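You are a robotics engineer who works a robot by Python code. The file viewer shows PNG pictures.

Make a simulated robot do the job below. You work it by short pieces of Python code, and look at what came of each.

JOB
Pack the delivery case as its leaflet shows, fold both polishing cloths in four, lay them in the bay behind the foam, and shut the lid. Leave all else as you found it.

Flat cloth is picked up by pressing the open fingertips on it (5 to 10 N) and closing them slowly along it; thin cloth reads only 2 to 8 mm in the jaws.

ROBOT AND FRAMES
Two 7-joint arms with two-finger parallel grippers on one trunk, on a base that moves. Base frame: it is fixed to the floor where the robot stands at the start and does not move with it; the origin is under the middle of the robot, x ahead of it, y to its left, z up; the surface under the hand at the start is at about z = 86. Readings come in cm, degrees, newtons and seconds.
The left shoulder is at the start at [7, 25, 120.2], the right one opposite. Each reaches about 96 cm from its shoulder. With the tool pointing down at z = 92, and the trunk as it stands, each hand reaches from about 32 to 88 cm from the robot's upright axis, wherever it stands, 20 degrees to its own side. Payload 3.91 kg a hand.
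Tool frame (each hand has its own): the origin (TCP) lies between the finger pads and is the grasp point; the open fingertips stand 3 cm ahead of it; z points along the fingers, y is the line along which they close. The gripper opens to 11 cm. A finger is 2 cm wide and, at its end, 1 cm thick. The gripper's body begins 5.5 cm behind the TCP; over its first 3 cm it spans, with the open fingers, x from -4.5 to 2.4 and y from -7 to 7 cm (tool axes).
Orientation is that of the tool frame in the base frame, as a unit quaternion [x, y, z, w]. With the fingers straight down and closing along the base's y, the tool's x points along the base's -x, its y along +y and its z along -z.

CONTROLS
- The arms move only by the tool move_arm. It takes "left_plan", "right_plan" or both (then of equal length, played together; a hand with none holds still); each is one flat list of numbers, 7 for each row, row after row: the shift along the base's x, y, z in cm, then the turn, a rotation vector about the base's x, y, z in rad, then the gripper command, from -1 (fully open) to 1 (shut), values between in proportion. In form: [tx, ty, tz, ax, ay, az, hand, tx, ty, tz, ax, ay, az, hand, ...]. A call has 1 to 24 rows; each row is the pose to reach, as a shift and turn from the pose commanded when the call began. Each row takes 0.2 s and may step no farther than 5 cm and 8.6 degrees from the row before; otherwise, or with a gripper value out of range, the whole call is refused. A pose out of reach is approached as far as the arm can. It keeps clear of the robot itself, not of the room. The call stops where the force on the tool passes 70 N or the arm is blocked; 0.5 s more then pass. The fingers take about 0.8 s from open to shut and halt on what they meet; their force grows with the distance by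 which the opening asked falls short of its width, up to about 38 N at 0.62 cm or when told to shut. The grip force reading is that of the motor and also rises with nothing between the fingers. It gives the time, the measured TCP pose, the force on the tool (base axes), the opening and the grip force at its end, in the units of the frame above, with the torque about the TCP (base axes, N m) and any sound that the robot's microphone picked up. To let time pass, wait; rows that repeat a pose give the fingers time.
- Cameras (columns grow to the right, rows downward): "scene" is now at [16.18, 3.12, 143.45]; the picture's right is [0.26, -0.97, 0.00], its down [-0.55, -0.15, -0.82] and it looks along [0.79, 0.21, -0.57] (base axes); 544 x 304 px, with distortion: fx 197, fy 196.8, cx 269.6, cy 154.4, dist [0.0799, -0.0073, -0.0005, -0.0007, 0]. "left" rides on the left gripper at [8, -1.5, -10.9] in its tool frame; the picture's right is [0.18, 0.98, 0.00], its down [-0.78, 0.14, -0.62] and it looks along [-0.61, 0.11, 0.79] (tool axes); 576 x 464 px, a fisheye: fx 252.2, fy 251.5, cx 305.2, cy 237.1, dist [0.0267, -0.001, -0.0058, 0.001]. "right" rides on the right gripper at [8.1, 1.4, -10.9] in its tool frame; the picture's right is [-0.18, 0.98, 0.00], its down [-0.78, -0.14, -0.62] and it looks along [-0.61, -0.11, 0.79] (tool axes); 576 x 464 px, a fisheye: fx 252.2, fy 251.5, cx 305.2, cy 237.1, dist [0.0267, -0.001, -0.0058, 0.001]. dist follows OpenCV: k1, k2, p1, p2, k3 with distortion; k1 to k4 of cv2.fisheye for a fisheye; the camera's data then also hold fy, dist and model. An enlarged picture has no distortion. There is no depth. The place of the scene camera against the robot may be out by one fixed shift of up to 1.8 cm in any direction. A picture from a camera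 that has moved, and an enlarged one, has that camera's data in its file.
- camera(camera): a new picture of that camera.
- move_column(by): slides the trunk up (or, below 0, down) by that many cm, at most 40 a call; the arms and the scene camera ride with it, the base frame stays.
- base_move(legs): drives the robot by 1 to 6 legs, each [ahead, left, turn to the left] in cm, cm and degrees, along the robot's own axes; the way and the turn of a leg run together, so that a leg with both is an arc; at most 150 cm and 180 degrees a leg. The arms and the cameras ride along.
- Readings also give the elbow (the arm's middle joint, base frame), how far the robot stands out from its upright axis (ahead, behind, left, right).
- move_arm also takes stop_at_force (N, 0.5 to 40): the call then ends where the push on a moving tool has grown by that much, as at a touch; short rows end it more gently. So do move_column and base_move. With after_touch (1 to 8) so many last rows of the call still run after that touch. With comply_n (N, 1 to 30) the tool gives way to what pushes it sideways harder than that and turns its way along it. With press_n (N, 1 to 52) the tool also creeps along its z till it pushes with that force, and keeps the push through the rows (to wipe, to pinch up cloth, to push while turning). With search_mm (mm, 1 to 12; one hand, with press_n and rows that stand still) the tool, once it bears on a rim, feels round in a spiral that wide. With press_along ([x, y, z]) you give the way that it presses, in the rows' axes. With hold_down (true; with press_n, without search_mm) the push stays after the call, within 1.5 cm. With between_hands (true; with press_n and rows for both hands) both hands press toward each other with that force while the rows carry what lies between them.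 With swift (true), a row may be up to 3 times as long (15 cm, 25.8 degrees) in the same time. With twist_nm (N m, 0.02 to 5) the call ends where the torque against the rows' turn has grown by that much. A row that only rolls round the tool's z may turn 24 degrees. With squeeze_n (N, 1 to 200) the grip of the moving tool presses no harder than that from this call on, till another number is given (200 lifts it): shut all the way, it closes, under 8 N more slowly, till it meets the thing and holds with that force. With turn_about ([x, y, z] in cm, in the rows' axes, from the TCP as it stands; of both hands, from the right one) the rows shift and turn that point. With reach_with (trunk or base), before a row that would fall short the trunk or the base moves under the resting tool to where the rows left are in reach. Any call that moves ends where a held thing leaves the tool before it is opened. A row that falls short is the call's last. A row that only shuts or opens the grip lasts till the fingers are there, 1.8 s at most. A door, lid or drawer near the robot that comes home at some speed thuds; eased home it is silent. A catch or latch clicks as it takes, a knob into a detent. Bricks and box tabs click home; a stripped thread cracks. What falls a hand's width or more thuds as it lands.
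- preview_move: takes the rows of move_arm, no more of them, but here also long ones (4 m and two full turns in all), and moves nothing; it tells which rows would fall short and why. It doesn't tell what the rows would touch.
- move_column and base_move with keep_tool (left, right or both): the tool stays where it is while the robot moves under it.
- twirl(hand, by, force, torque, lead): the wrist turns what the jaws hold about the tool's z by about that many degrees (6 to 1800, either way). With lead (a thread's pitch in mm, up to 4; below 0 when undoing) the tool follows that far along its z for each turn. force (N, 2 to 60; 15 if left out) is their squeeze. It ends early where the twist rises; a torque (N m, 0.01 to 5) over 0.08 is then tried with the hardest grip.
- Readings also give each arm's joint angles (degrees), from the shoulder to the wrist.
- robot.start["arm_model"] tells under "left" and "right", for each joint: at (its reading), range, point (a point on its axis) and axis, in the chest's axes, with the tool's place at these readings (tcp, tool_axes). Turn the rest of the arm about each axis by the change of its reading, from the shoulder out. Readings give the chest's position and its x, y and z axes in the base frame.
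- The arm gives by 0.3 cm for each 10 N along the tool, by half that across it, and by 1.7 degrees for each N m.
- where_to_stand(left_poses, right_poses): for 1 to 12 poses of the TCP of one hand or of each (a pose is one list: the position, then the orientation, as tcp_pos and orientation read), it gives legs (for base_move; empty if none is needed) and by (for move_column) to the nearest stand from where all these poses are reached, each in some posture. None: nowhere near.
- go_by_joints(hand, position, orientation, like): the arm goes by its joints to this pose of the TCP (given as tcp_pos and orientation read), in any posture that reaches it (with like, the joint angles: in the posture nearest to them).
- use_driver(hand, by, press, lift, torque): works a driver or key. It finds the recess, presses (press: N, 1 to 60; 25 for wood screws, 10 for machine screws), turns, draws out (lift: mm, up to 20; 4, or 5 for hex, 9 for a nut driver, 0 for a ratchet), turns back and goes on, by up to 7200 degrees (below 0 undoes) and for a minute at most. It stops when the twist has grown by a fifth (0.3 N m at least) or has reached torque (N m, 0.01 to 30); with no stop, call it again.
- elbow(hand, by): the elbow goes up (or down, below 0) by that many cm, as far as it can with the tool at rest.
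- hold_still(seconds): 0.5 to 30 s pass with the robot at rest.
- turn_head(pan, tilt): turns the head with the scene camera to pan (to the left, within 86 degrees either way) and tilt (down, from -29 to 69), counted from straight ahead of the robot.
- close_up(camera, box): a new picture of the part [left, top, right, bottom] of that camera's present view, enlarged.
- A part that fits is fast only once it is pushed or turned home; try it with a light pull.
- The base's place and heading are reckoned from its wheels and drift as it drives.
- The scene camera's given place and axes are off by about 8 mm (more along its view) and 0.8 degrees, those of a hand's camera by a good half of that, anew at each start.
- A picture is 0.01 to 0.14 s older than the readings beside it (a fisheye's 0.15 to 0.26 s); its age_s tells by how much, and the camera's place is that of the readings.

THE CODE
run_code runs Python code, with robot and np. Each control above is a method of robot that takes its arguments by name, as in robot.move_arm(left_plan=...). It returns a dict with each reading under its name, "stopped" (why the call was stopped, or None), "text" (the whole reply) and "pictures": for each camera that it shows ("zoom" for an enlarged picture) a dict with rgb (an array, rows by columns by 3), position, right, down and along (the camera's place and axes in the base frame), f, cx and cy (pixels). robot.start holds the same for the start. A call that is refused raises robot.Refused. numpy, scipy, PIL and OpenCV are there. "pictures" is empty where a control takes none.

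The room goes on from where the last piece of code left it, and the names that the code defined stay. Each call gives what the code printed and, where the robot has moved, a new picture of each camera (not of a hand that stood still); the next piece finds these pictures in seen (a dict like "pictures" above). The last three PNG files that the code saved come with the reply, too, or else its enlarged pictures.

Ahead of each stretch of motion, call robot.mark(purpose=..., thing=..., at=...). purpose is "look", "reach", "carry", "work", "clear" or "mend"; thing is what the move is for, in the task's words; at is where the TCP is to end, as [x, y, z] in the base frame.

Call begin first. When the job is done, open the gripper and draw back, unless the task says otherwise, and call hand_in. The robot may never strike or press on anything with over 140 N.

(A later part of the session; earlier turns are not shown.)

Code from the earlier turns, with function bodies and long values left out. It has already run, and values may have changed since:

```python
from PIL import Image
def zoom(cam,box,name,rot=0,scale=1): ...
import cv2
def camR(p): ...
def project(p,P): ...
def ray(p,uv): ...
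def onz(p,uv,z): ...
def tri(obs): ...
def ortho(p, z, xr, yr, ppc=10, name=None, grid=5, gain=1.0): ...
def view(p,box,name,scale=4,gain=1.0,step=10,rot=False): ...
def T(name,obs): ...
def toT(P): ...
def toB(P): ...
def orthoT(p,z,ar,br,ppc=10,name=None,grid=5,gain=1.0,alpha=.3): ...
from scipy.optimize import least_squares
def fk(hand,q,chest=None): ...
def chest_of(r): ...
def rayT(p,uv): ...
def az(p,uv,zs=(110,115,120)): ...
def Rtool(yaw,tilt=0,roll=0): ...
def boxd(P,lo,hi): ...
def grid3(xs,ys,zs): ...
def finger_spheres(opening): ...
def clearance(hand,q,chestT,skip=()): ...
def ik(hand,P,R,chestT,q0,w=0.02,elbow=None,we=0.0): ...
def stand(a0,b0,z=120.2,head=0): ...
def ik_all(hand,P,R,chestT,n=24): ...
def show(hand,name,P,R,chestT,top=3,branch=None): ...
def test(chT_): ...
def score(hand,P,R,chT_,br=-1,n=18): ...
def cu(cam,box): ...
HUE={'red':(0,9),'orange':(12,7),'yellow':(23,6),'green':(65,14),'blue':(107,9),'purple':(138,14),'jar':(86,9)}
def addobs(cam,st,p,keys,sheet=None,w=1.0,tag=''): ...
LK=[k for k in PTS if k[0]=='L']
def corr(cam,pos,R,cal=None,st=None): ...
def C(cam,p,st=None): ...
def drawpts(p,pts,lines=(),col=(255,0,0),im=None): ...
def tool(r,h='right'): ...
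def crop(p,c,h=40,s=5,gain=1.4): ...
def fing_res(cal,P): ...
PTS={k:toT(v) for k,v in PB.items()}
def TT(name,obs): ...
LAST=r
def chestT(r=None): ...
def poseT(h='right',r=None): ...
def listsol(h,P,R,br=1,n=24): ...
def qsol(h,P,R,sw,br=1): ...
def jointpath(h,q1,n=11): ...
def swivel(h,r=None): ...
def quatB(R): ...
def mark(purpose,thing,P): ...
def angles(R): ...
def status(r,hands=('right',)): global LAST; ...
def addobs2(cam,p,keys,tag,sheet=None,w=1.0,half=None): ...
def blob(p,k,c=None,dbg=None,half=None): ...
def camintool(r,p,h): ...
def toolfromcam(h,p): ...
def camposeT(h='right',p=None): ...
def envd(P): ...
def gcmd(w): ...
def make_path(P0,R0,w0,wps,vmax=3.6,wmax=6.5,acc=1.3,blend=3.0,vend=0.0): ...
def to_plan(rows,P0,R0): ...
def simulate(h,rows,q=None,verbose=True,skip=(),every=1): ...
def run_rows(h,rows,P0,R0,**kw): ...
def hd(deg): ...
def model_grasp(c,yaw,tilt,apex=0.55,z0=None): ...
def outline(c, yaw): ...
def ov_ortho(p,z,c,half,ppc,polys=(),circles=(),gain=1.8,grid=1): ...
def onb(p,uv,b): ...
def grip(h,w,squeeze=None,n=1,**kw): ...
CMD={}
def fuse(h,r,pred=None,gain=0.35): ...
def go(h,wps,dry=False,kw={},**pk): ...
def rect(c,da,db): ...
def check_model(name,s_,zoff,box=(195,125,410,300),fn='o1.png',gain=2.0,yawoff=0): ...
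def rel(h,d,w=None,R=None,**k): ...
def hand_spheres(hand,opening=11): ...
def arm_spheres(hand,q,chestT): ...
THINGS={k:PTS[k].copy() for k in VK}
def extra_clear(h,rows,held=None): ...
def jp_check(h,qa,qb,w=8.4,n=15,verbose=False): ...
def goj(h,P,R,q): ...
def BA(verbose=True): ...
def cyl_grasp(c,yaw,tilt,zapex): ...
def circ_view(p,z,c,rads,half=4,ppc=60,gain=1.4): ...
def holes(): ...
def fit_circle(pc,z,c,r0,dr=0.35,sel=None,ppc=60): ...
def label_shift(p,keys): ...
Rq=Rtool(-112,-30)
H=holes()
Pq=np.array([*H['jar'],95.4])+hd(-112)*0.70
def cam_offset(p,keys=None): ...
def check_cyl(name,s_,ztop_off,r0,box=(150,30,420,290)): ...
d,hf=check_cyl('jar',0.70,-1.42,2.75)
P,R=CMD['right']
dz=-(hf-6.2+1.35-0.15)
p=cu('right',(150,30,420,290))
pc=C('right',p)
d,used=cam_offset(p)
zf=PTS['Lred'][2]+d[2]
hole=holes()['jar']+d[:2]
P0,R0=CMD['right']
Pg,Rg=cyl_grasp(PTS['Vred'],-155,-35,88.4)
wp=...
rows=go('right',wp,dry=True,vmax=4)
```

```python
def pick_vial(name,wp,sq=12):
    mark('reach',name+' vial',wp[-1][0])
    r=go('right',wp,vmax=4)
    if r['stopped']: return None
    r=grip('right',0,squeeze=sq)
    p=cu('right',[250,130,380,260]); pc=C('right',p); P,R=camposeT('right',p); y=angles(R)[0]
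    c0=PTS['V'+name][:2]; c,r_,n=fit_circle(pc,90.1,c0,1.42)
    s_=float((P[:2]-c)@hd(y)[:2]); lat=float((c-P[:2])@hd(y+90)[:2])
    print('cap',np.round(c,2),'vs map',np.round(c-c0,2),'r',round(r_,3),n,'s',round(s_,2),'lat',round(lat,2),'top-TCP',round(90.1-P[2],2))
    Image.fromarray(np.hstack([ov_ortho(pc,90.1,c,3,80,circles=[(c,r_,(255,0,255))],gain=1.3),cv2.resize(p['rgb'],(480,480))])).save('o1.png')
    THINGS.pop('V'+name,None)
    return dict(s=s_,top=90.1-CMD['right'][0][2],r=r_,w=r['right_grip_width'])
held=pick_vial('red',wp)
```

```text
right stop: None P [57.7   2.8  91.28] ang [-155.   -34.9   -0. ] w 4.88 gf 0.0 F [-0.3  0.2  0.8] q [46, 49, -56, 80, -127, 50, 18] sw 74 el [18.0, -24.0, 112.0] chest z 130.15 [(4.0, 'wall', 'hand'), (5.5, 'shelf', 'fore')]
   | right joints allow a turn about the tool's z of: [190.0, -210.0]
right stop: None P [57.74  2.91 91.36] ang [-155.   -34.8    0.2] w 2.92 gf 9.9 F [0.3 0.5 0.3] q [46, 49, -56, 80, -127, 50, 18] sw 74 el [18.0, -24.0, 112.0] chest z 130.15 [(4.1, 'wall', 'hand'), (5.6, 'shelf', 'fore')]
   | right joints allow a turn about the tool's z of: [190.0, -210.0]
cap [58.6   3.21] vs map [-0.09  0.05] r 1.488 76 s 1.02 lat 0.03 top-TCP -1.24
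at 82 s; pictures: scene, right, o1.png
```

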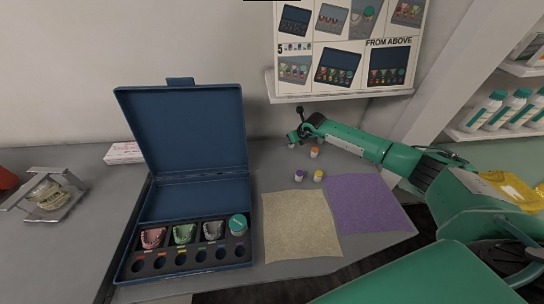

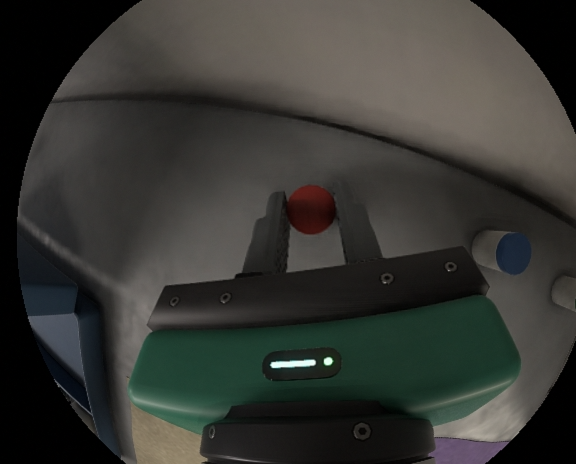

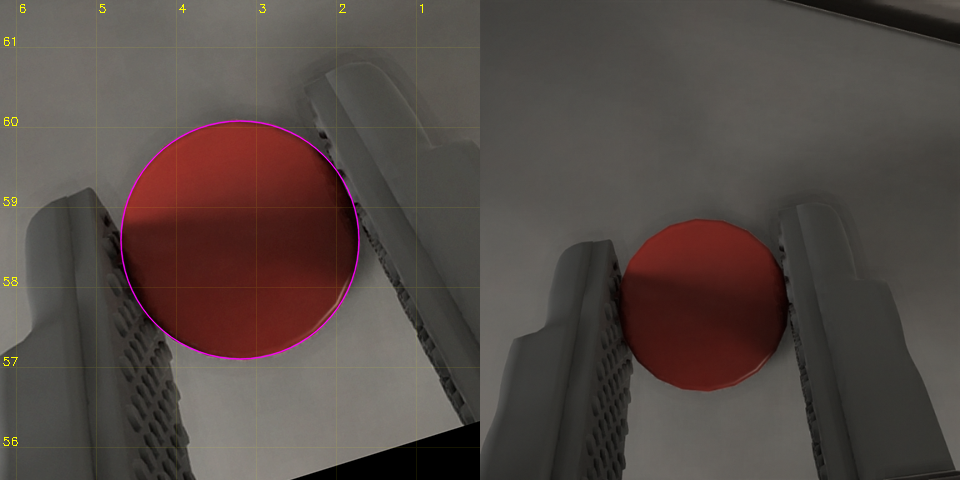

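```python
def place_pose(name,held,yaw,tilt=-35,gap=0.8):
    H=holes()[name]; return np.array([*H,88.15+gap+4.1-held['top']])+hd(yaw)*held['s'],Rtool(yaw,tilt)
P0,R0=CMD['right']; Pq,Rq=place_pose('red',held,-100); print(Pq)
wp=[(P0+[-1.5,1,2.6],None,0),((43,11,97),None,0),((22,28,100),Rtool(-115,-35),0),(Pq+[0,-1,4],Rq,0),(Pq,Rq,0)]
rows=go('right',wp,dry=True,vmax=4.3); extra_clear('right',rows,3)
```

```text
[13.2404417  54.5185969  94.34529427]
sim 22 rows; end q [47, 1, -81, 99, -146, 70, 25] limit margin 14 [(2.9, 'shelf', 'hand', 2), (4.3, 'wall', 'hand', 0), (6.5, 'case', 'hand', 21), (8.4, 'table', 'hand', 0)]
every row is in reach
  fingers/things [(1.3, 'f:case', 21), (3.3, 'f:table', 0), (4.3, 'f:ltable', 21), (4.4, 'Vorange', 0), (4.7, 'f:wall', 0)]
at 82 s; pictures: scene
```

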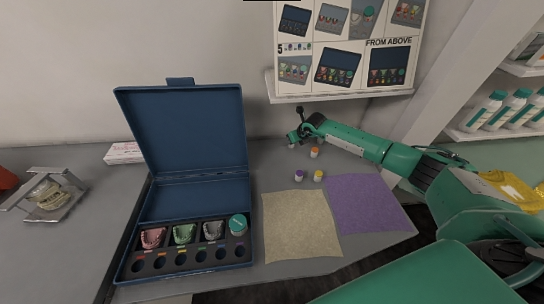

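```python
mark('carry','red vial',Pq+[0,0,-2.1])
r=go('right',wp,vmax=4.3)
d,hf=check_cyl('red',held['s'],held['top'],held['r'],box=(215,95,425,300))
```

```text
right stop: None P [13.27 54.64 94.33] ang [-100.   -35.1   -0.2] w 2.92 gf 10.1 F [-0.4  0.1 -0.6] q [47, 1, -81, 100, -146, 70, 26] sw 52 el [19.0, 8.0, 104.0] chest z 130.21 [(6.6, 'case', 'hand'), (10.8, 'table', 'hand')]
   | right joints allow a turn about the tool's z of: [90.0, -230.0]
cam TCP [13.23 54.65 94.44] [-100.   -35.1   -0.2] cap [13.43 55.67] r 1.49 n 74 vs grip [0.02 0.01] | case [0. 0. 0.] 0 | hole [13.42 55.52] SHIFT [-0.01 -0.15] TCP over foam 6.17
at 87 s; pictures: scene, right, o1.png
```

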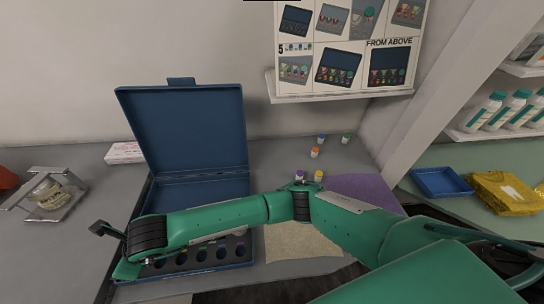

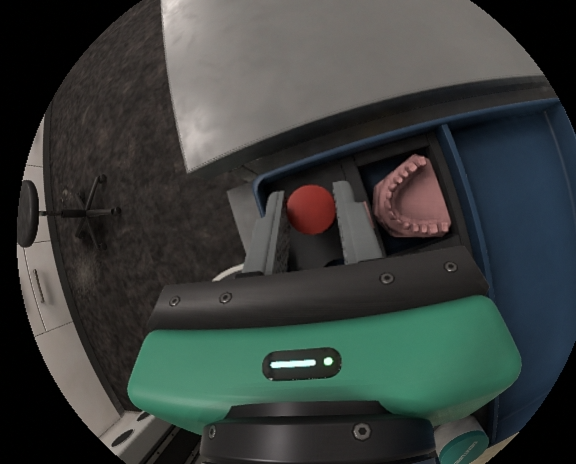

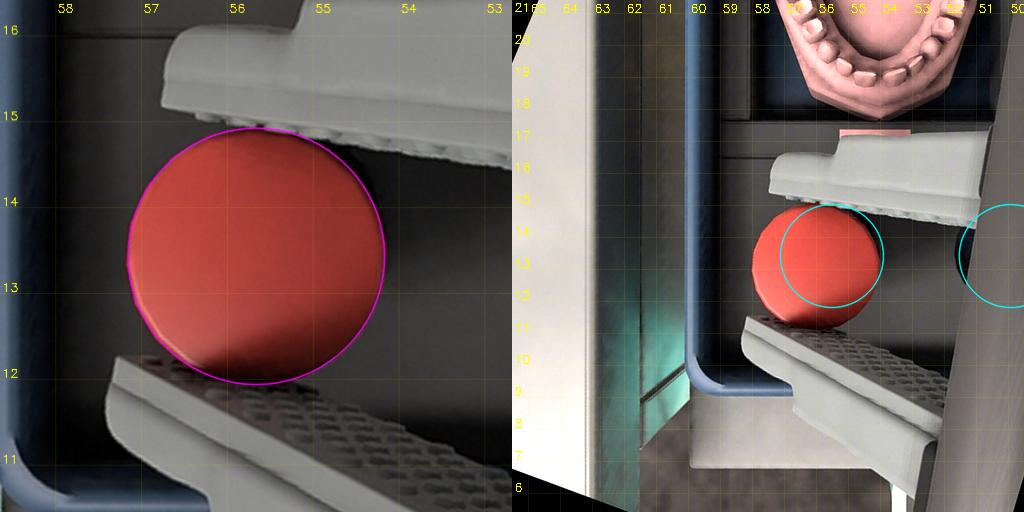

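```python
def foam_overlay(pc,c,half,ppc,d=(0,0,0),gain=2.2):
    d=np.array(d,float); polys=[(rect(PTS[k][:2]+d[:2],0.62,2.2),(0,255,255)) for k in LK]+[(rect(PTS[k][:2]+d[:2]+[3.81,0],6.55,7.74),(0,255,255)) for k in('Lpink','Llgreen','Lgrey')]
    return ov_ortho(pc,PTS['Lred'][2]+d[2],c,half,ppc,polys=polys,circles=[(h_+d[:2],2.89 if k=='jar' else 1.61,(0,255,255)) for k,h_ in holes().items()],gain=gain)
p=cu('right',(280,130,420,280)); pc=C('right',p)
Image.fromarray(foam_overlay(pc,(15.5,54.5),5,100,(0,0,-0.1))).save('o1.png')
print(camposeT('right',p)[0],CMD['right'][0])
```

```text
[13.22952481 54.65446422 94.4416377 ] [13.24405146 54.56292114 94.35947787]
at 87 s; pictures: o1.png
```

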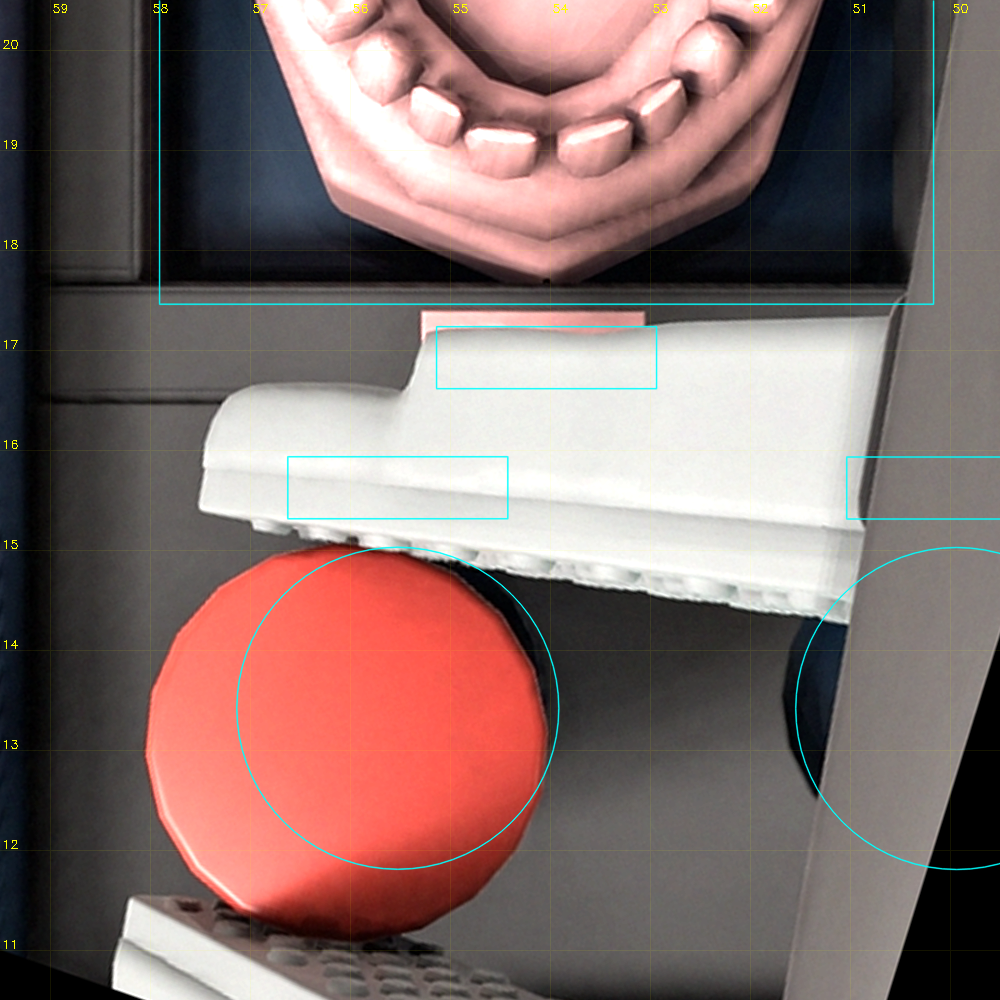

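```python
def insert_vial(name,d,dz):
    P,R=CMD['right']; mark('carry',name+' vial',P+[*d,dz])
    r=go('right',[(P+[*d,-0.5],None,0),(P+[*d,dz],None,0)],vmax=0.5,kw=dict(stop_at_force=3))
    if r['stopped'] and CMD['right'][0][2]>P[2]+dz+0.5: print('NOT IN'); return False
    mark('clear',name+' vial',CMD['right'][0]); grip('right',3.7,n=2)
    p=cu('right',(215,95,425,300)); pc=C('right',p); P,R=camposeT('right',p)
    c,r_,n=fit_circle(pc,90.85,holes()[name],1.48); print('after: cap',np.round(c-holes()[name],2),'r at 90.85',round(r_,3),n,'top z',round(toT(pc['position'])[2]-(toT(pc['position'])[2]-90.85)*1.488/r_,2))
    Image.fromarray(p['rgb']).save('o1.png'); return True
ok=insert_vial('red',[0.12,-0.01],-2.25)
```

```text
right stop: None P [13.29 54.49 92.04] ang [-100.   -35.1   -0.2] w 2.92 gf 10.3 F [-1.1  0.8  2.1] q [46, 2, -82, 98, -148, 68, 25] sw 52 el [18.0, 8.0, 103.0] chest z 130.22 [(4.5, 'case', 'hand'), (8.7, 'table', 'hand')]
   | right joints allow a turn about the tool's z of: [170.0, -280.0]
right stop: None P [13.17 54.47 92.1 ] ang [-100.   -34.9   -0.2] w 3.72 gf 0.0 F [-0.1  0.2 -0.4] q [46, 2, -82, 98, -148, 68, 25] sw 52 el [18.0, 7.0, 103.0] chest z 130.21 [(4.3, 'case', 'hand'), (8.5, 'table', 'hand')]
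   | right joints allow a turn about the tool's z of: [170.0, -280.0]
after: cap [-0.07  0.04] r at 90.85 1.499 90 top z 90.96
at 89 s; pictures: scene, right, o1.png
```

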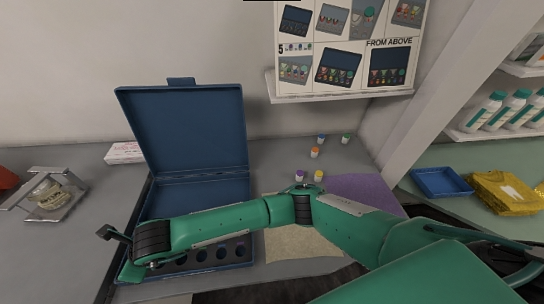

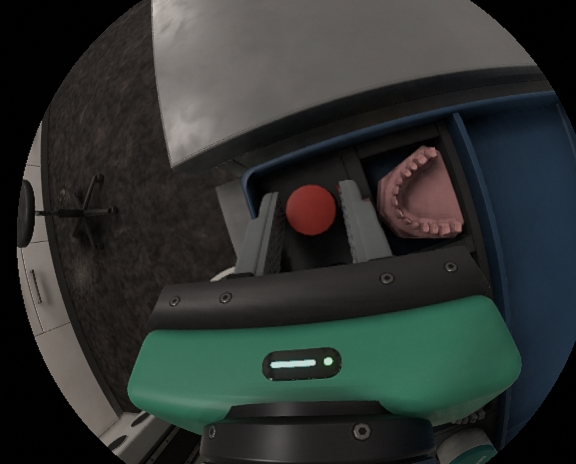

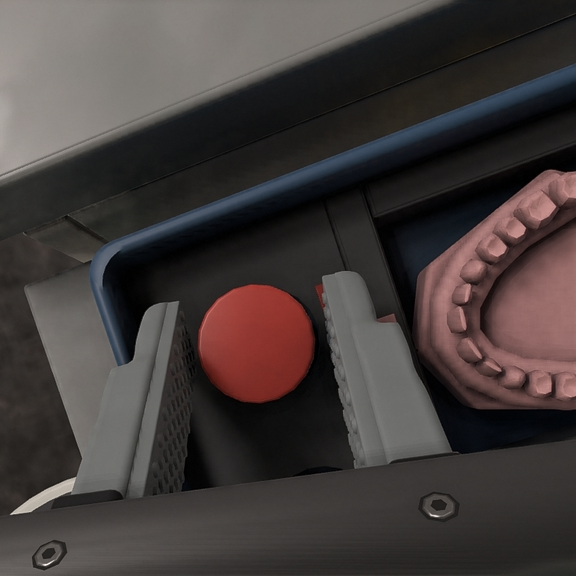

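```python
def guard(rows,held=None,lim=1.5):
    q=np.array(LAST['right_joint angles']); worst=99
    for P,R,w in rows:
        q,e=ik('right',P,R,chestT(),q,w=0.3); c=clearance('right',q,chestT())[0]
        if c[0]<worst: worst=c[0]; wc=c
    print('worst',wc,'end q',np.round(q).astype(int).tolist()); extra_clear('right',rows,held); return worst>lim
P0,R0=CMD['right']; Pg,Rg=cyl_grasp(PTS['Vorange'],-150,-35,88.45)
wp=[(P0+[0,-0.5,3.5],None,3.7),((22,28,98.5),Rtool(-115,-35),4.8),((43,-3,96),Rg,4.8),(Pg+[-1.0,-0.3,3],Rg,4.8),(Pg,Rg,4.8)]
if guard(make_path(P0,R0,3.7,wp,vmax=4)):
    held=pick_vial('orange',wp)
    P0,R0=CMD['right']; Pq,Rq=place_pose('orange',held,-105); Pq+=[0.1,0,0]
    wp=[(P0+[-1.0,1,3.2],None,0),((42,3,98),None,0),((20,28,100),Rtool(-115,-35),0),(Pq+[0,-1,4],Rq,0),(Pq,Rq,0)]
    if held and 2.7<held['w']<3.1 and guard(make_path(P0,R0,0,wp,vmax=4.3),3):
        mark('carry','orange vial',Pq+[0,0,-2.2])
        r=go('right',wp,vmax=4.3)
        d,hf=check_cyl('orange',held['s'],held['top'],held['r'],box=(215,95,425,300))
```

```text
worst (4.5, 'shelf', 'hand') end q [41, 66, -60, 91, -116, 40, 11]
  fingers/things [(-0.1, 'f:case', 0), (0.9, 'Vorange', 22), (2.6, 'f:table', 23), (3.3, 'Vpurple', 17), (3.9, 'f:ltable', 0)]
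right stop: None P [50.6  -6.5  91.34] ang [-150.1  -34.7    0. ] w 5.29 gf 0.0 F [0.2 0.3 0.2] q [41, 66, -60, 92, -116, 41, 12] sw 89 el [11.0, -32.0, 117.0] chest z 130.1 [(6.6, 'shelf', 'hand'), (7.3, 'side', 'fore')]
   | right joints allow a turn about the tool's z of: [210.0, -190.0]
right stop: None P [50.62 -6.49 91.34] ang [-1.499e+02 -3.460e+01  1.000e-01] w 2.9 gf 9.8 F [-0.4 -0.8 -0.1] q [41, 66, -60, 92, -116, 41, 12] sw 89 el [12.0, -32.0, 117.0] chest z 130.1 [(6.6, 'shelf', 'hand'), (7.3, 'side', 'fore')]
   | right joints allow a turn about the tool's z of: [210.0, -190.0]
cap [51.58 -5.88] vs map [0.14 0.03] r 1.481 66 s 1.1 lat 0.04 top-TCP -1.24
worst (3.2, 'shelf', 'hand') end q [46, 8, -81, 108, -150, 74, 32]
  fingers/things [(1.4, 'f:case', 20), (3.4, 'f:table', 0), (5.1, 'Vpurple', 4), (5.2, 'Vyellow', 0), (6.4, 'Vblue', 0)]
right stop: None P [13.1  48.71 94.47] ang [-105.4  -34.8   -0.2] w 2.93 gf 9.9 F [-0.5 -0.4  0.5] q [46, 8, -81, 109, -150, 74, 33] sw 53 el [19.0, 3.0, 102.0] chest z 130.11 [(6.6, 'case', 'hand'), (10.0, 'table', 'fore')]
   | right joints allow a turn about the tool's z of: [160.0, -240.0]
cam TCP [13.19 48.87 94.36] [-105.4  -34.9   -0.2] cap [13.5  49.95] r 1.49 n 77 vs grip [0.02 0.02] | case [0.18 0.08 0.25] 2 | hole [13.6  50.01] SHIFT [0.1  0.06] TCP over foam 5.84
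Traceback (most recent call last):
  File "code73", line 17, in <module>
    d,hf=check_cyl('orange',held['s'],held['top'],held['r'],box=(215,95,425,300))
         ~~~~~~~~~^^^^^^^^^^^^^^^^^^^^^^^^^^^^^^^^^^^^^^^^^^^^^^^^^^^^^^^^^^^^^^^
  File "code66", line 22, in check_cyl
    Image.fromarray(np.hstack([cv2.resize(a,(512,512)),b])).save('o1.png')
                    ~~~~~~~~~^^^^^^^^^^^^^^^^^^^^^^^^^^^^^
ValueError: all the input array dimensions except for the concatenation axis must match exactly, but along dimension 0, the array at index 0 has size 512 and the array at index 1 has size 511
at 102 s; pictures: scene, right, o1.png
```

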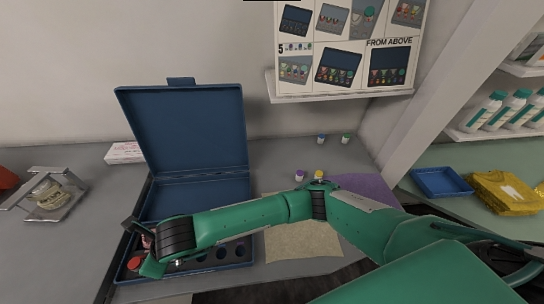

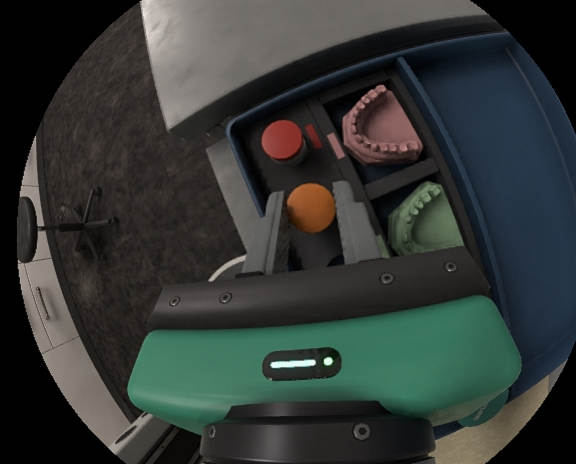

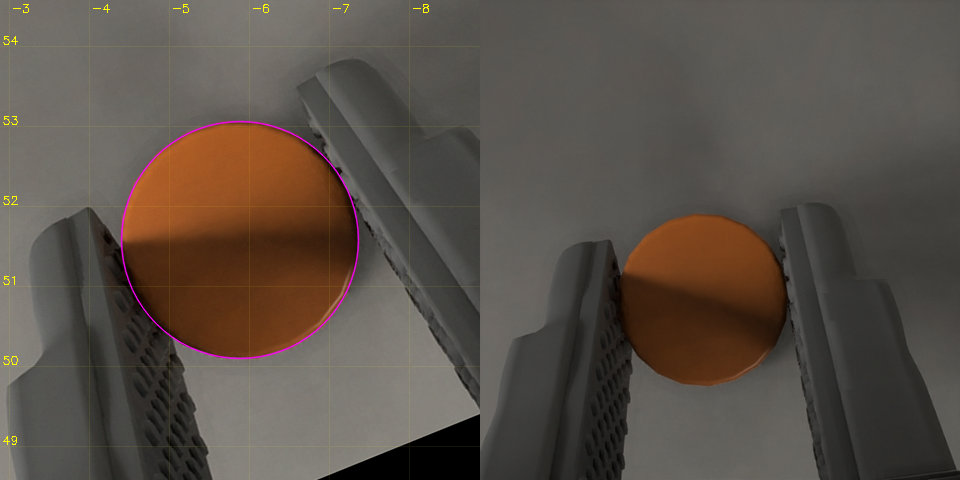

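```python
def check_cyl(name,s_,ztop_off,r0,box=(215,75,425,285),dfix=None):
    p=cu('right',box); pc=C('right',p); P,R=camposeT('right',p)
    c0=P[:2]-hd(angles(R)[0])[:2]*s_; zt=P[2]+ztop_off
    c,r_,n=fit_circle(pc,zt,c0,r0)
    d,used=cam_offset(p)
    if dfix is not None: d=np.array(dfix,float)
    hole=holes()[name]+d[:2]; zf=PTS['Lred'][2]+d[2]
    print('cam TCP',np.round(P,2),angles(R),'cap',np.round(c,2),'r',round(r_,2),'n',n,'vs grip',np.round(c-c0,2),'| case',np.round(d,2),used,'| hole',np.round(hole,2),'SHIFT',np.round(hole-c,2),'TCP over foam',round(P[2]-zf,2))
    Image.fromarray(foam_overlay(pc,np.round(hole+[2,1.5]),7,70,d)).save('o1.png')
    return hole-c,P[2]-zf
d,hf=check_cyl('orange',held['s'],held['top'],held['r'],dfix=(0.12,0.03,0))
```

```text
cam TCP [13.19 48.87 94.36] [-105.4  -34.9   -0.2] cap [13.5  49.95] r 1.49 n 75 vs grip [0.02 0.02] | case [0.12 0.03 0.  ] ['Lred', 'Lpink'] | hole [13.53 49.96] SHIFT [0.03 0.01] TCP over foam 6.09
at 102 s; pictures: o1.png
```

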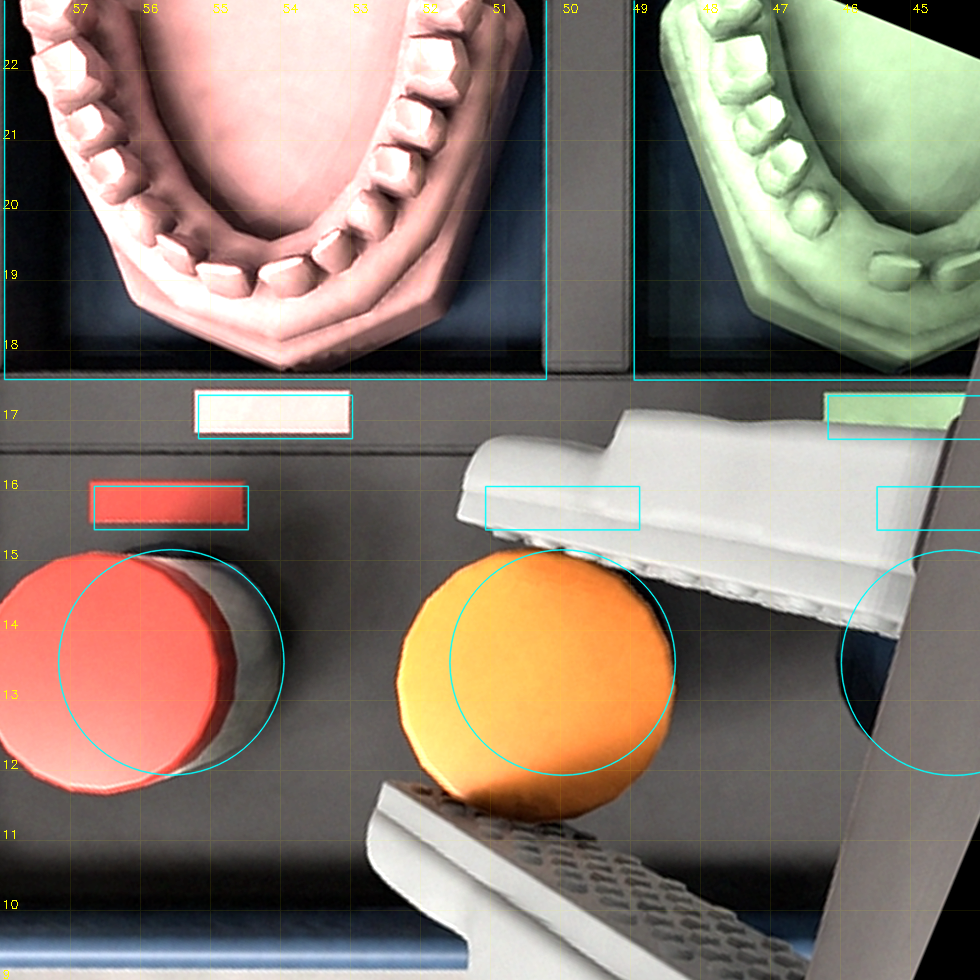

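```python
ok=insert_vial('orange',[0.09,0.06],92.13-CMD['right'][0][2])
Image.open('o1.png').save('o2.png')
if ok:
    P0,R0=CMD['right']; Pg,Rg=cyl_grasp(PTS['Vyellow'],-140,-35,88.45)
    wp=[(P0+[0,-0.5,3.5],None,3.7),((20,26,98.5),Rtool(-115,-35),4.6),((32,-2,97),Rg,4.6),(Pg+[-0.5,0,3],Rg,4.6),(Pg,Rg,4.6)]
    guard(make_path(P0,R0,3.7,wp,vmax=4))
```

```text
right stop: stopped in row 5 (right hand): the force on the tool changed by as much as was asked; the commanded pose now lies on the row's line, as far along as the tool got P [13.25 48.96 92.21] ang [-1.054e+02 -3.480e+01 -1.000e-01] w 2.93 gf 9.6 F [-0.2  0.4  0.5] q [44, 8, -82, 107, -152, 72, 32] sw 53 el [19.0, 2.0, 102.0] chest z 130.11 [(4.5, 'case', 'hand'), (8.7, 'table', 'hand')]
   | right joints allow a turn about the tool's z of: [160.0, -230.0]
   | stopped in row 5 (right hand): the force on the tool changed by as much as was asked; the commanded pose now lies on the row's line, as far along as the tool got
right stop: None P [13.3  48.87 92.26] ang [-105.4  -34.8   -0.2] w 3.71 gf 0.1 F [0.1 0.5 0. ] q [44, 8, -82, 107, -152, 72, 32] sw 52 el [19.0, 2.0, 102.0] chest z 130.11 [(4.5, 'case', 'hand'), (8.7, 'table', 'hand')]
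   | right joints allow a turn about the tool's z of: [160.0, -230.0]
after: cap [0.08 0.04] r at 90.85 1.488 90 top z 90.85
worst (5.2, 'case', 'hand') end q [36, 78, -67, 113, -124, 32, 20]
  fingers/things [(0.0, 'f:case', 0), (0.8, 'Vyellow', 19), (2.6, 'f:table', 20), (3.4, 'Vpurple', 20), (9.3, 'f:ltable', 0)]
at 104 s; pictures: scene, right, o1.png, o2.png
```

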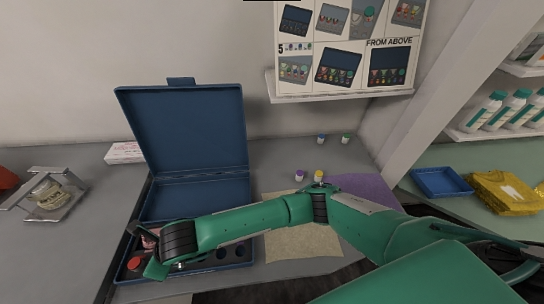

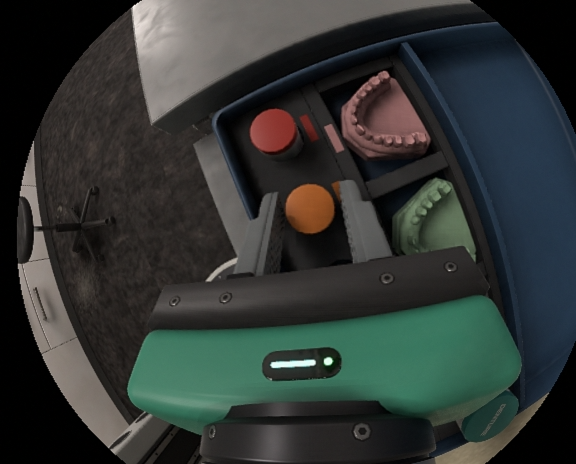

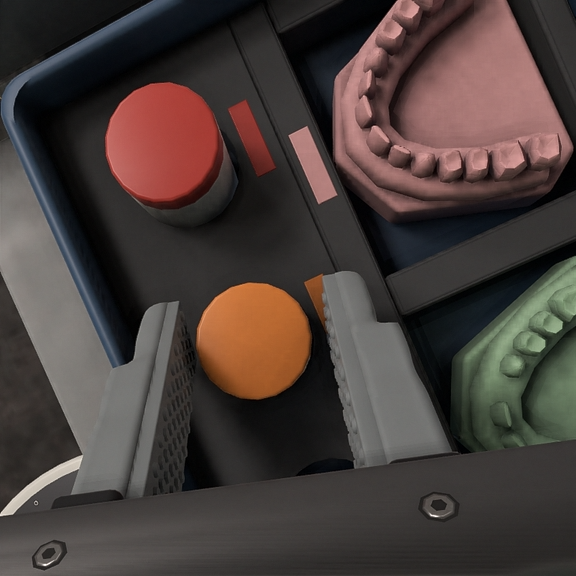

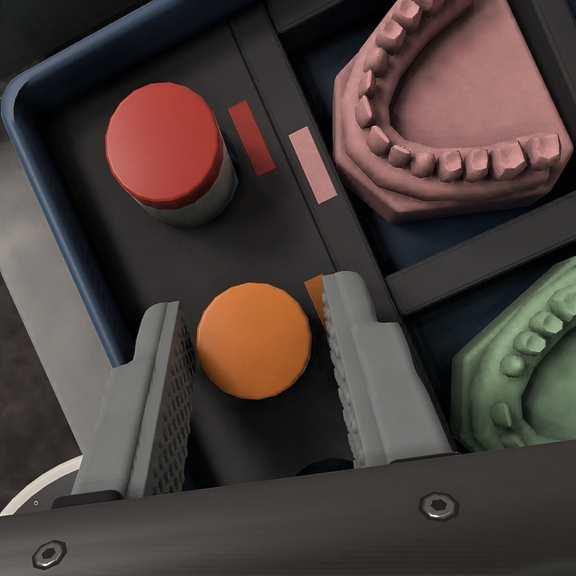

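```python
held=pick_vial('yellow',wp)
P0,R0=CMD['right']; Pq,Rq=place_pose('yellow',held,-105); Pq+=[0.15,0,0]
wp=[(P0+[-0.8,0,4],None,0),((30,5,99),None,0),((17,28,100),Rtool(-110,-35),0),(Pq+[0,-1,4],Rq,0),(Pq,Rq,0)]
if held and 2.7<held['w']<3.1 and guard(make_path(P0,R0,0,wp,vmax=4.3),3):
    mark('carry','yellow vial',Pq+[0,0,-2.1])
    r=go('right',wp,vmax=4.3)
    d,hf=check_cyl('yellow',held['s'],held['top'],held['r'],box=(215,40,440,285))
```

```text
right stop: None P [37.4  -4.51 91.45] ang [-1.394e+02 -3.510e+01 -1.000e-01] w 4.51 gf 0.1 F [0.6 0.2 0.2] q [34, 78, -66, 113, -125, 32, 19] sw 101 el [7.0, -37.0, 123.0] chest z 130.36 [(7.8, 'table', 'hand'), (10.8, 'shelf', 'hand')]
   | right joints allow a turn about the tool's z of: [160.0, -200.0]
right stop: None P [37.41 -4.55 91.43] ang [-139.6  -35.1    0. ] w 2.92 gf 11.4 F [-0.1 -0.3  0.5] q [34, 78, -66, 113, -125, 32, 19] sw 101 el [6.0, -37.0, 123.0] chest z 130.36 [(7.8, 'table', 'hand'), (10.8, 'shelf', 'hand')]
   | right joints allow a turn about the tool's z of: [160.0, -200.0]
cap [38.14 -3.73] vs map [-0.04  0.  ] r 1.487 68 s 1.16 lat 0.02 top-TCP -1.34
worst (6.5, 'case', 'hand') end q [44, 16, -81, 116, -151, 74, 32]
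  fingers/things [(1.4, 'f:case', 17), (3.5, 'f:table', 0), (3.9, 'Vpurple', 0), (15.1, 'f:ltable', 17), (18.1, 'f:lid', 7)]
right stop: None P [13.31 43.21 94.32] ang [-104.9  -35.1    0.2] w 2.92 gf 10.8 F [-0.2 -0.1  0.2] q [44, 16, -81, 118, -151, 74, 33] sw 55 el [19.0, -3.0, 103.0] chest z 130.21 [(6.7, 'case', 'hand'), (10.2, 'table', 'fore')]
   | right joints allow a turn about the tool's z of: [170.0, -290.0]
cam TCP [13.4  43.28 94.51] [-105.   -35.2    0.2] cap [13.72 44.42] r 1.5 n 75 vs grip [0.03 0.01] | case [0.25 0.28 0.2 ] ['Lred', 'Lorange', 'Lpink', 'Llgreen'] | hole [13.66 44.62] SHIFT [-0.06  0.2 ] TCP over foam 6.04
at 116 s; pictures: scene, right, o1.png
```

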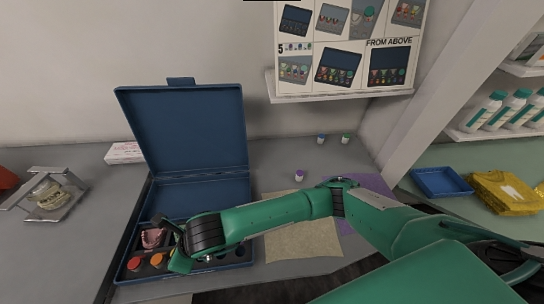

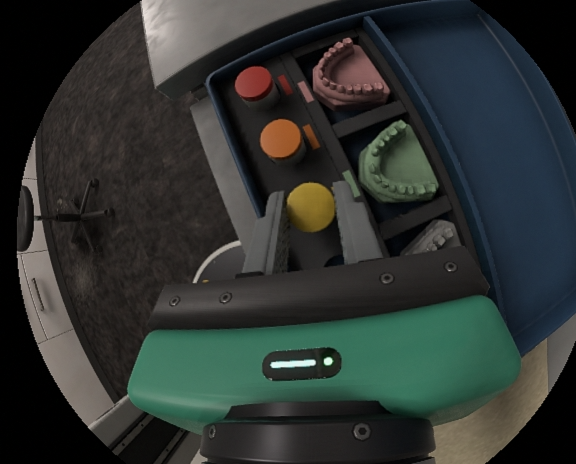

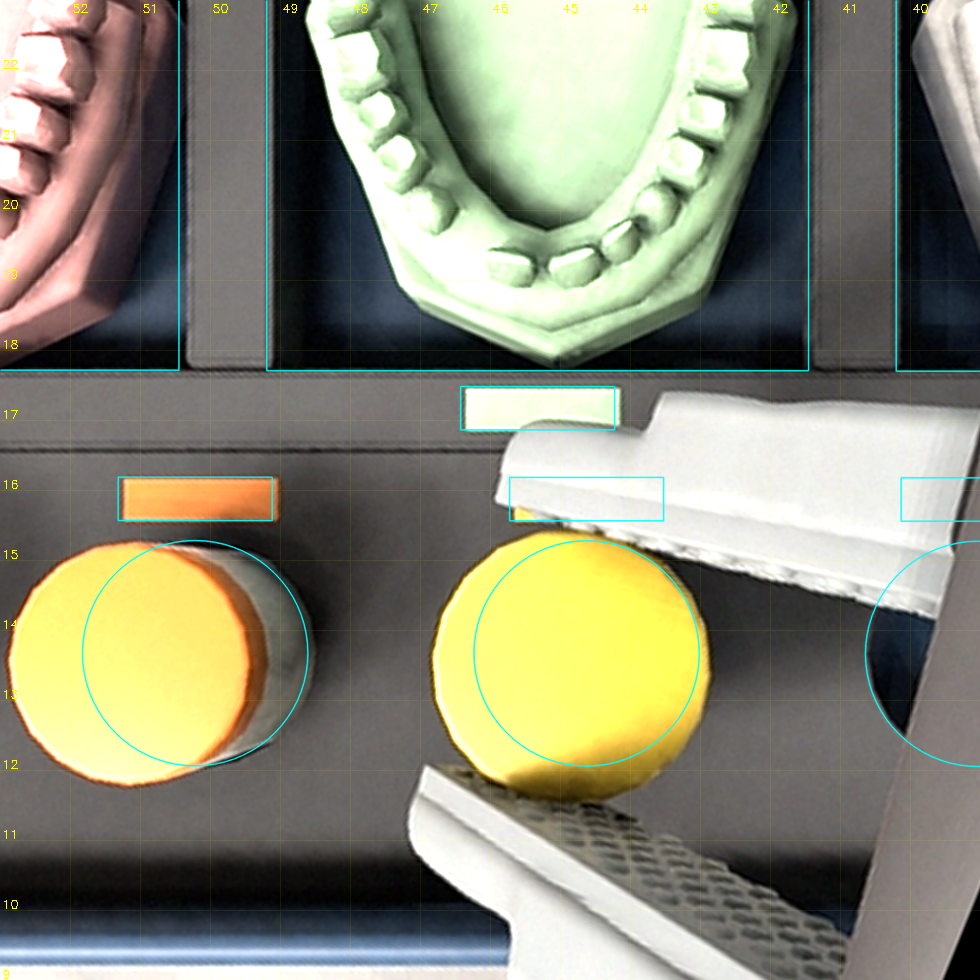

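```python
ok=insert_vial('yellow',[-0.08,0.14],92.35-CMD['right'][0][2])
for yw in (180,165,150):
    Pg,Rg=cyl_grasp(PTS['Vgreen'],yw,-35,88.45); print(yw,Pg); listsol('right',Pg+[0,0,1.5],Rg,n=24)
```

```text
right stop: None P [13.12 43.24 92.45] ang [-104.9  -35.1    0.3] w 2.92 gf 11.3 F [ 0.7 -0.2  0.4] q [43, 16, -82, 116, -153, 72, 32] sw 54 el [19.0, -3.0, 102.0] chest z 130.21 [(4.7, 'case', 'hand'), (8.9, 'table', 'hand')]
   | right joints allow a turn about the tool's z of: [170.0, -290.0]
right stop: None P [13.08 43.27 92.46] ang [-104.9  -35.     0.2] w 3.69 gf 0.0 F [ 0.2  0.5 -0.1] q [43, 16, -82, 116, -153, 72, 32] sw 54 el [19.0, -3.0, 102.0] chest z 130.21 [(4.7, 'case', 'hand'), (8.9, 'table', 'hand')]
   | right joints allow a turn about the tool's z of: [170.0, -290.0]
after: cap [0.1  0.15] r at 90.85 1.503 90 top z 91.0
180 [ 57.82531681 -23.05086315  91.48103257]
15.0 [26, 28, 20, 73, -158, 73, -12] m 6 el [12.0, -15.0, 99.0] [(1.5, 'side', 'hand'), (4.5, 'shelf', 'hand'), (4.8, 'wall', 'hand')]
30.0 [23, 36, 9, 73, -149, 69, -3] m 15 el [11.0, -20.0, 101.0] [(1.5, 'side', 'hand'), (4.5, 'shelf', 'hand'), (4.8, 'wall', 'hand')]
45.0 [23, 45, -3, 73, -140, 63, 5] m 24 el [10.0, -25.0, 105.0] [(1.4, 'side', 'hand'), (4.5, 'shelf', 'hand'), (4.8, 'wall', 'hand')]
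60.0 [25, 53, -17, 73, -132, 57, 13] m 32 el [10.0, -28.0, 109.0] [(0.6, 'side', 'fore'), (4.5, 'shelf', 'hand'), (4.8, 'wall', 'hand')]
75.0 [31, 61, -35, 73, -125, 50, 20] m 39 el [11.0, -31.0, 114.0] [(-0.3, 'side', 'fore'), (4.3, 'shelf', 'fore'), (4.8, 'wall', 'hand')]
90.0 [46, 67, -60, 73, -118, 42, 26] m 46 el [12.0, -32.0, 119.0] [(-0.9, 'side', 'fore'), (3.6, 'shelf', 'fore'), (4.8, 'wall', 'hand')]
105.0 [68, 69, -93, 73, -111, 33, 32] m 53 el [14.0, -32.0, 124.0] [(-1.1, 'side', 'fore'), (2.7, 'shelf', 'fore'), (4.8, 'wall', 'hand')]
120.0 [89, 66, -125, 73, -104, 25, 38] m 22 el [17.0, -31.0, 129.0] [(-0.7, 'side', 'fore'), (1.6, 'shelf', 'fore'), (4.8, 'wall', 'hand')]
165 [ 57.86114844 -22.77869493  91.48103257]
30.0 [24, 35, 7, 75, -160, 70, 16] m 4 el [11.0, -19.0, 101.0] [(2.6, 'side', 'hand'), (4.5, 'shelf', 'hand'), (4.9, 'wall', 'hand')]
45.0 [24, 43, -5, 75, -152, 66, 25] m 12 el [11.0, -24.0, 104.0] [(2.5, 'side', 'hand'), (4.5, 'shelf', 'hand'), (4.9, 'wall', 'hand')]
60.0 [27, 52, -20, 75, -144, 61, 34] m 20 el [11.0, -27.0, 109.0] [(2.5, 'side', 'hand'), (4.5, 'shelf', 'hand'), (4.9, 'wall', 'hand')]
75.0 [34, 60, -38, 75, -137, 55, 42] m 27 el [12.0, -30.0, 114.0] [(1.7, 'side', 'fore'), (4.2, 'shelf', 'fore'), (4.9, 'wall', 'hand')]
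90.0 [49, 65, -63, 75, -130, 49, 50] m 34 el [14.0, -31.0, 119.0] [(1.2, 'side', 'fore'), (3.6, 'shelf', 'fore'), (4.8, 'wall', 'hand')]
105.0 [70, 67, -95, 75, -124, 41, 58] m 40 el [16.0, -31.0, 124.0] [(0.9, 'side', 'fore'), (2.4, 'shelf', 'fore'), (4.8, 'wall', 'hand')]
120.0 [90, 64, -125, 75, -119, 33, 66] m 22 el [18.0, -30.0, 129.0] [(1.0, 'side', 'fore'), (1.1, 'shelf', 'fore'), (4.8, 'wall', 'hand')]
150 [ 57.96620145 -22.52507452  91.48103257]
-30.0 [41, 3, 49, 74, 154, 69, -5] m 10 el [18.0, 3.0, 101.0] [(3.7, 'side', 'hand'), (4.5, 'shelf', 'hand'), (4.9, 'wall', 'hand')]
-15.0 [36, 9, 37, 74, 163, 72, 5] m 1 el [16.0, -2.0, 99.0] [(3.6, 'side', 'hand'), (4.5, 'shelf', 'hand'), (4.9, 'wall', 'hand')]
45.0 [27, 42, -9, 74, -161, 72, 43] m 3 el [12.0, -23.0, 104.0] [(3.5, 'side', 'hand'), (4.5, 'shelf', 'hand'), (4.9, 'wall', 'hand')]
60.0 [30, 51, -24, 74, -152, 68, 52] m 12 el [13.0, -26.0, 109.0] [(3.5, 'side', 'hand'), (4.5, 'shelf', 'hand'), (4.9, 'wall', 'hand')]
75.0 [39, 58, -43, 74, -144, 63, 60] m 20 el [14.0, -29.0, 114.0] [(3.4, 'side', 'fore'), (4.1, 'shelf', 'fore'), (4.9, 'wall', 'hand')]
90.0 [53, 63, -68, 74, -136, 57, 69] m 28 el [15.0, -30.0, 119.0] [(2.6, 'side', 'fore'), (3.0, 'shelf', 'fore'), (4.9, 'wall', 'hand')]
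105.0 [72, 64, -97, 74, -129, 50, 76] m 35 el [17.0, -30.0, 124.0] [(1.7, 'shelf', 'fore'), (2.3, 'side', 'fore'), (4.8, 'wall', 'hand')]
120.0 [90, 61, -125, 74, -122, 43, 84] m 22 el [20.0, -28.0, 129.0] [(0.5, 'shelf', 'fore'), (2.6, 'side', 'fore'), (4.8, 'wall', 'hand')]
135.0 [101, 54, -147, 74, -116, 35, 91] m 0 el [22.0, -25.0, 133.0] [(-0.6, 'shelf', 'fore'), (3.5, 'side', 'fore'), (4.8, 'wall', 'hand')]
at 119 s; pictures: scene, right, o1.png
```

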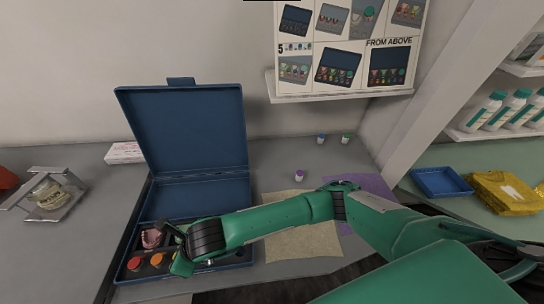

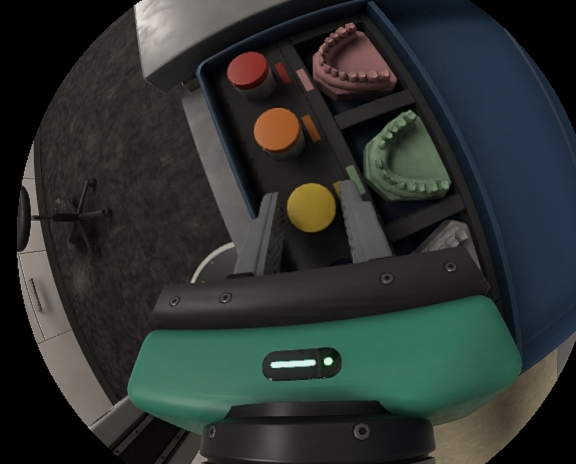

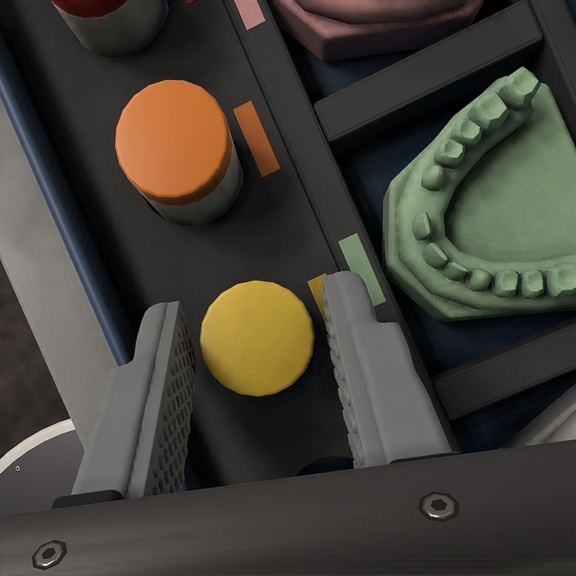

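```python
P0,R0=CMD['right']; Pg,Rg=cyl_grasp(PTS['Vgreen'],150,-35,88.45)
wp=[(P0+[0,-0.5,3.5],None,3.7),((20,24,98.5),Rtool(-115,-35),4.6),((37,-6,96),Rtool(-175,-35),4.6),((52,-19,94),Rg,4.6),(Pg+[-1.5,0.9,2.0],Rg,4.6),(Pg,Rg,4.6)]
rows=make_path(P0,R0,3.7,wp,vmax=4.3); guard(rows)
q=np.array(LAST['right_joint angles'])
for i,(P,R,w) in enumerate(rows):
    q,e=ik('right',P,R,chestT(),q,w=0.3)
    if i%2==0 or i==len(rows)-1: print(i,np.round(P),np.round(q).astype(int).tolist(),np.round(fk('right',q,chestT())[2][3]),clearance('right',q,chestT())[:2])
zoom('scene',[320,90,440,210],'z1.png',0,2)
```

```text
worst (3.1, 'side', 'fore') end q [44, 60, -55, 72, -141, 59, 65]
  fingers/things [(0.2, 'f:case', 0), (0.9, 'Vgreen', 25), (2.6, 'f:table', 25), (3.5, 'f:wall', 25), (3.9, 'f:side', 25)]
0 [13. 43. 93.] [44, 16, -82, 116, -152, 72, 32] [ 19.  -3. 102.] [(5.4, 'case', 'hand'), (9.6, 'table', 'hand')]
2 [14. 40. 96.] [45, 20, -79, 122, -149, 75, 33] [ 20.  -5. 104.] [(8.4, 'case', 'hand'), (11.0, 'table', 'fore')]
4 [17. 32. 97.] [44, 33, -76, 130, -147, 74, 34] [ 19. -14. 106.] [(9.5, 'case', 'hand'), (13.3, 'table', 'fore')]
6 [20. 24. 98.] [43, 47, -72, 135, -143, 68, 33] [ 17. -22. 110.] [(11.0, 'case', 'hand'), (14.7, 'table', 'hand')]
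8 [24. 18. 98.] [40, 56, -69, 136, -145, 65, 40] [ 14. -28. 112.] [(12.9, 'case', 'hand'), (14.3, 'table', 'hand')]
10 [27. 11. 97.] [37, 64, -65, 135, -147, 62, 48] [ 11. -32. 116.] [(13.8, 'table', 'hand'), (14.9, 'shelf', 'hand')]
12 [31.  5. 97.] [35, 71, -63, 132, -148, 59, 56] [  9. -34. 119.] [(12.2, 'shelf', 'hand'), (13.2, 'table', 'hand')]
14 [34. -1. 96.] [33, 76, -61, 127, -148, 58, 64] [  7. -36. 121.] [(9.8, 'shelf', 'hand'), (12.7, 'table', 'hand')]
16 [39. -7. 96.] [33, 77, -59, 120, -146, 58, 70] [  7. -36. 122.] [(7.4, 'shelf', 'hand'), (12.1, 'table', 'hand')]
18 [ 44. -12.  95.] [36, 74, -57, 109, -144, 61, 73] [  8. -35. 121.] [(5.8, 'shelf', 'hand'), (11.4, 'table', 'hand')]
20 [ 50. -17.  94.] [39, 69, -56, 96, -143, 64, 75] [ 10. -33. 119.] [(4.5, 'shelf', 'hand'), (7.7, 'side', 'fore')]
22 [ 55. -21.  94.] [43, 64, -55, 82, -141, 63, 70] [ 13. -31. 117.] [(3.6, 'shelf', 'fore'), (4.4, 'side', 'fore')]
24 [ 58. -22.  92.] [44, 60, -55, 74, -141, 60, 65] [ 14. -29. 116.] [(3.2, 'side', 'fore'), (4.6, 'shelf', 'fore')]
25 [ 58. -23.  91.] [44, 60, -55, 72, -141, 59, 65] [ 15. -29. 116.] [(3.1, 'side', 'fore'), (4.8, 'shelf', 'fore')]
at 119 s; pictures: z1.png
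```

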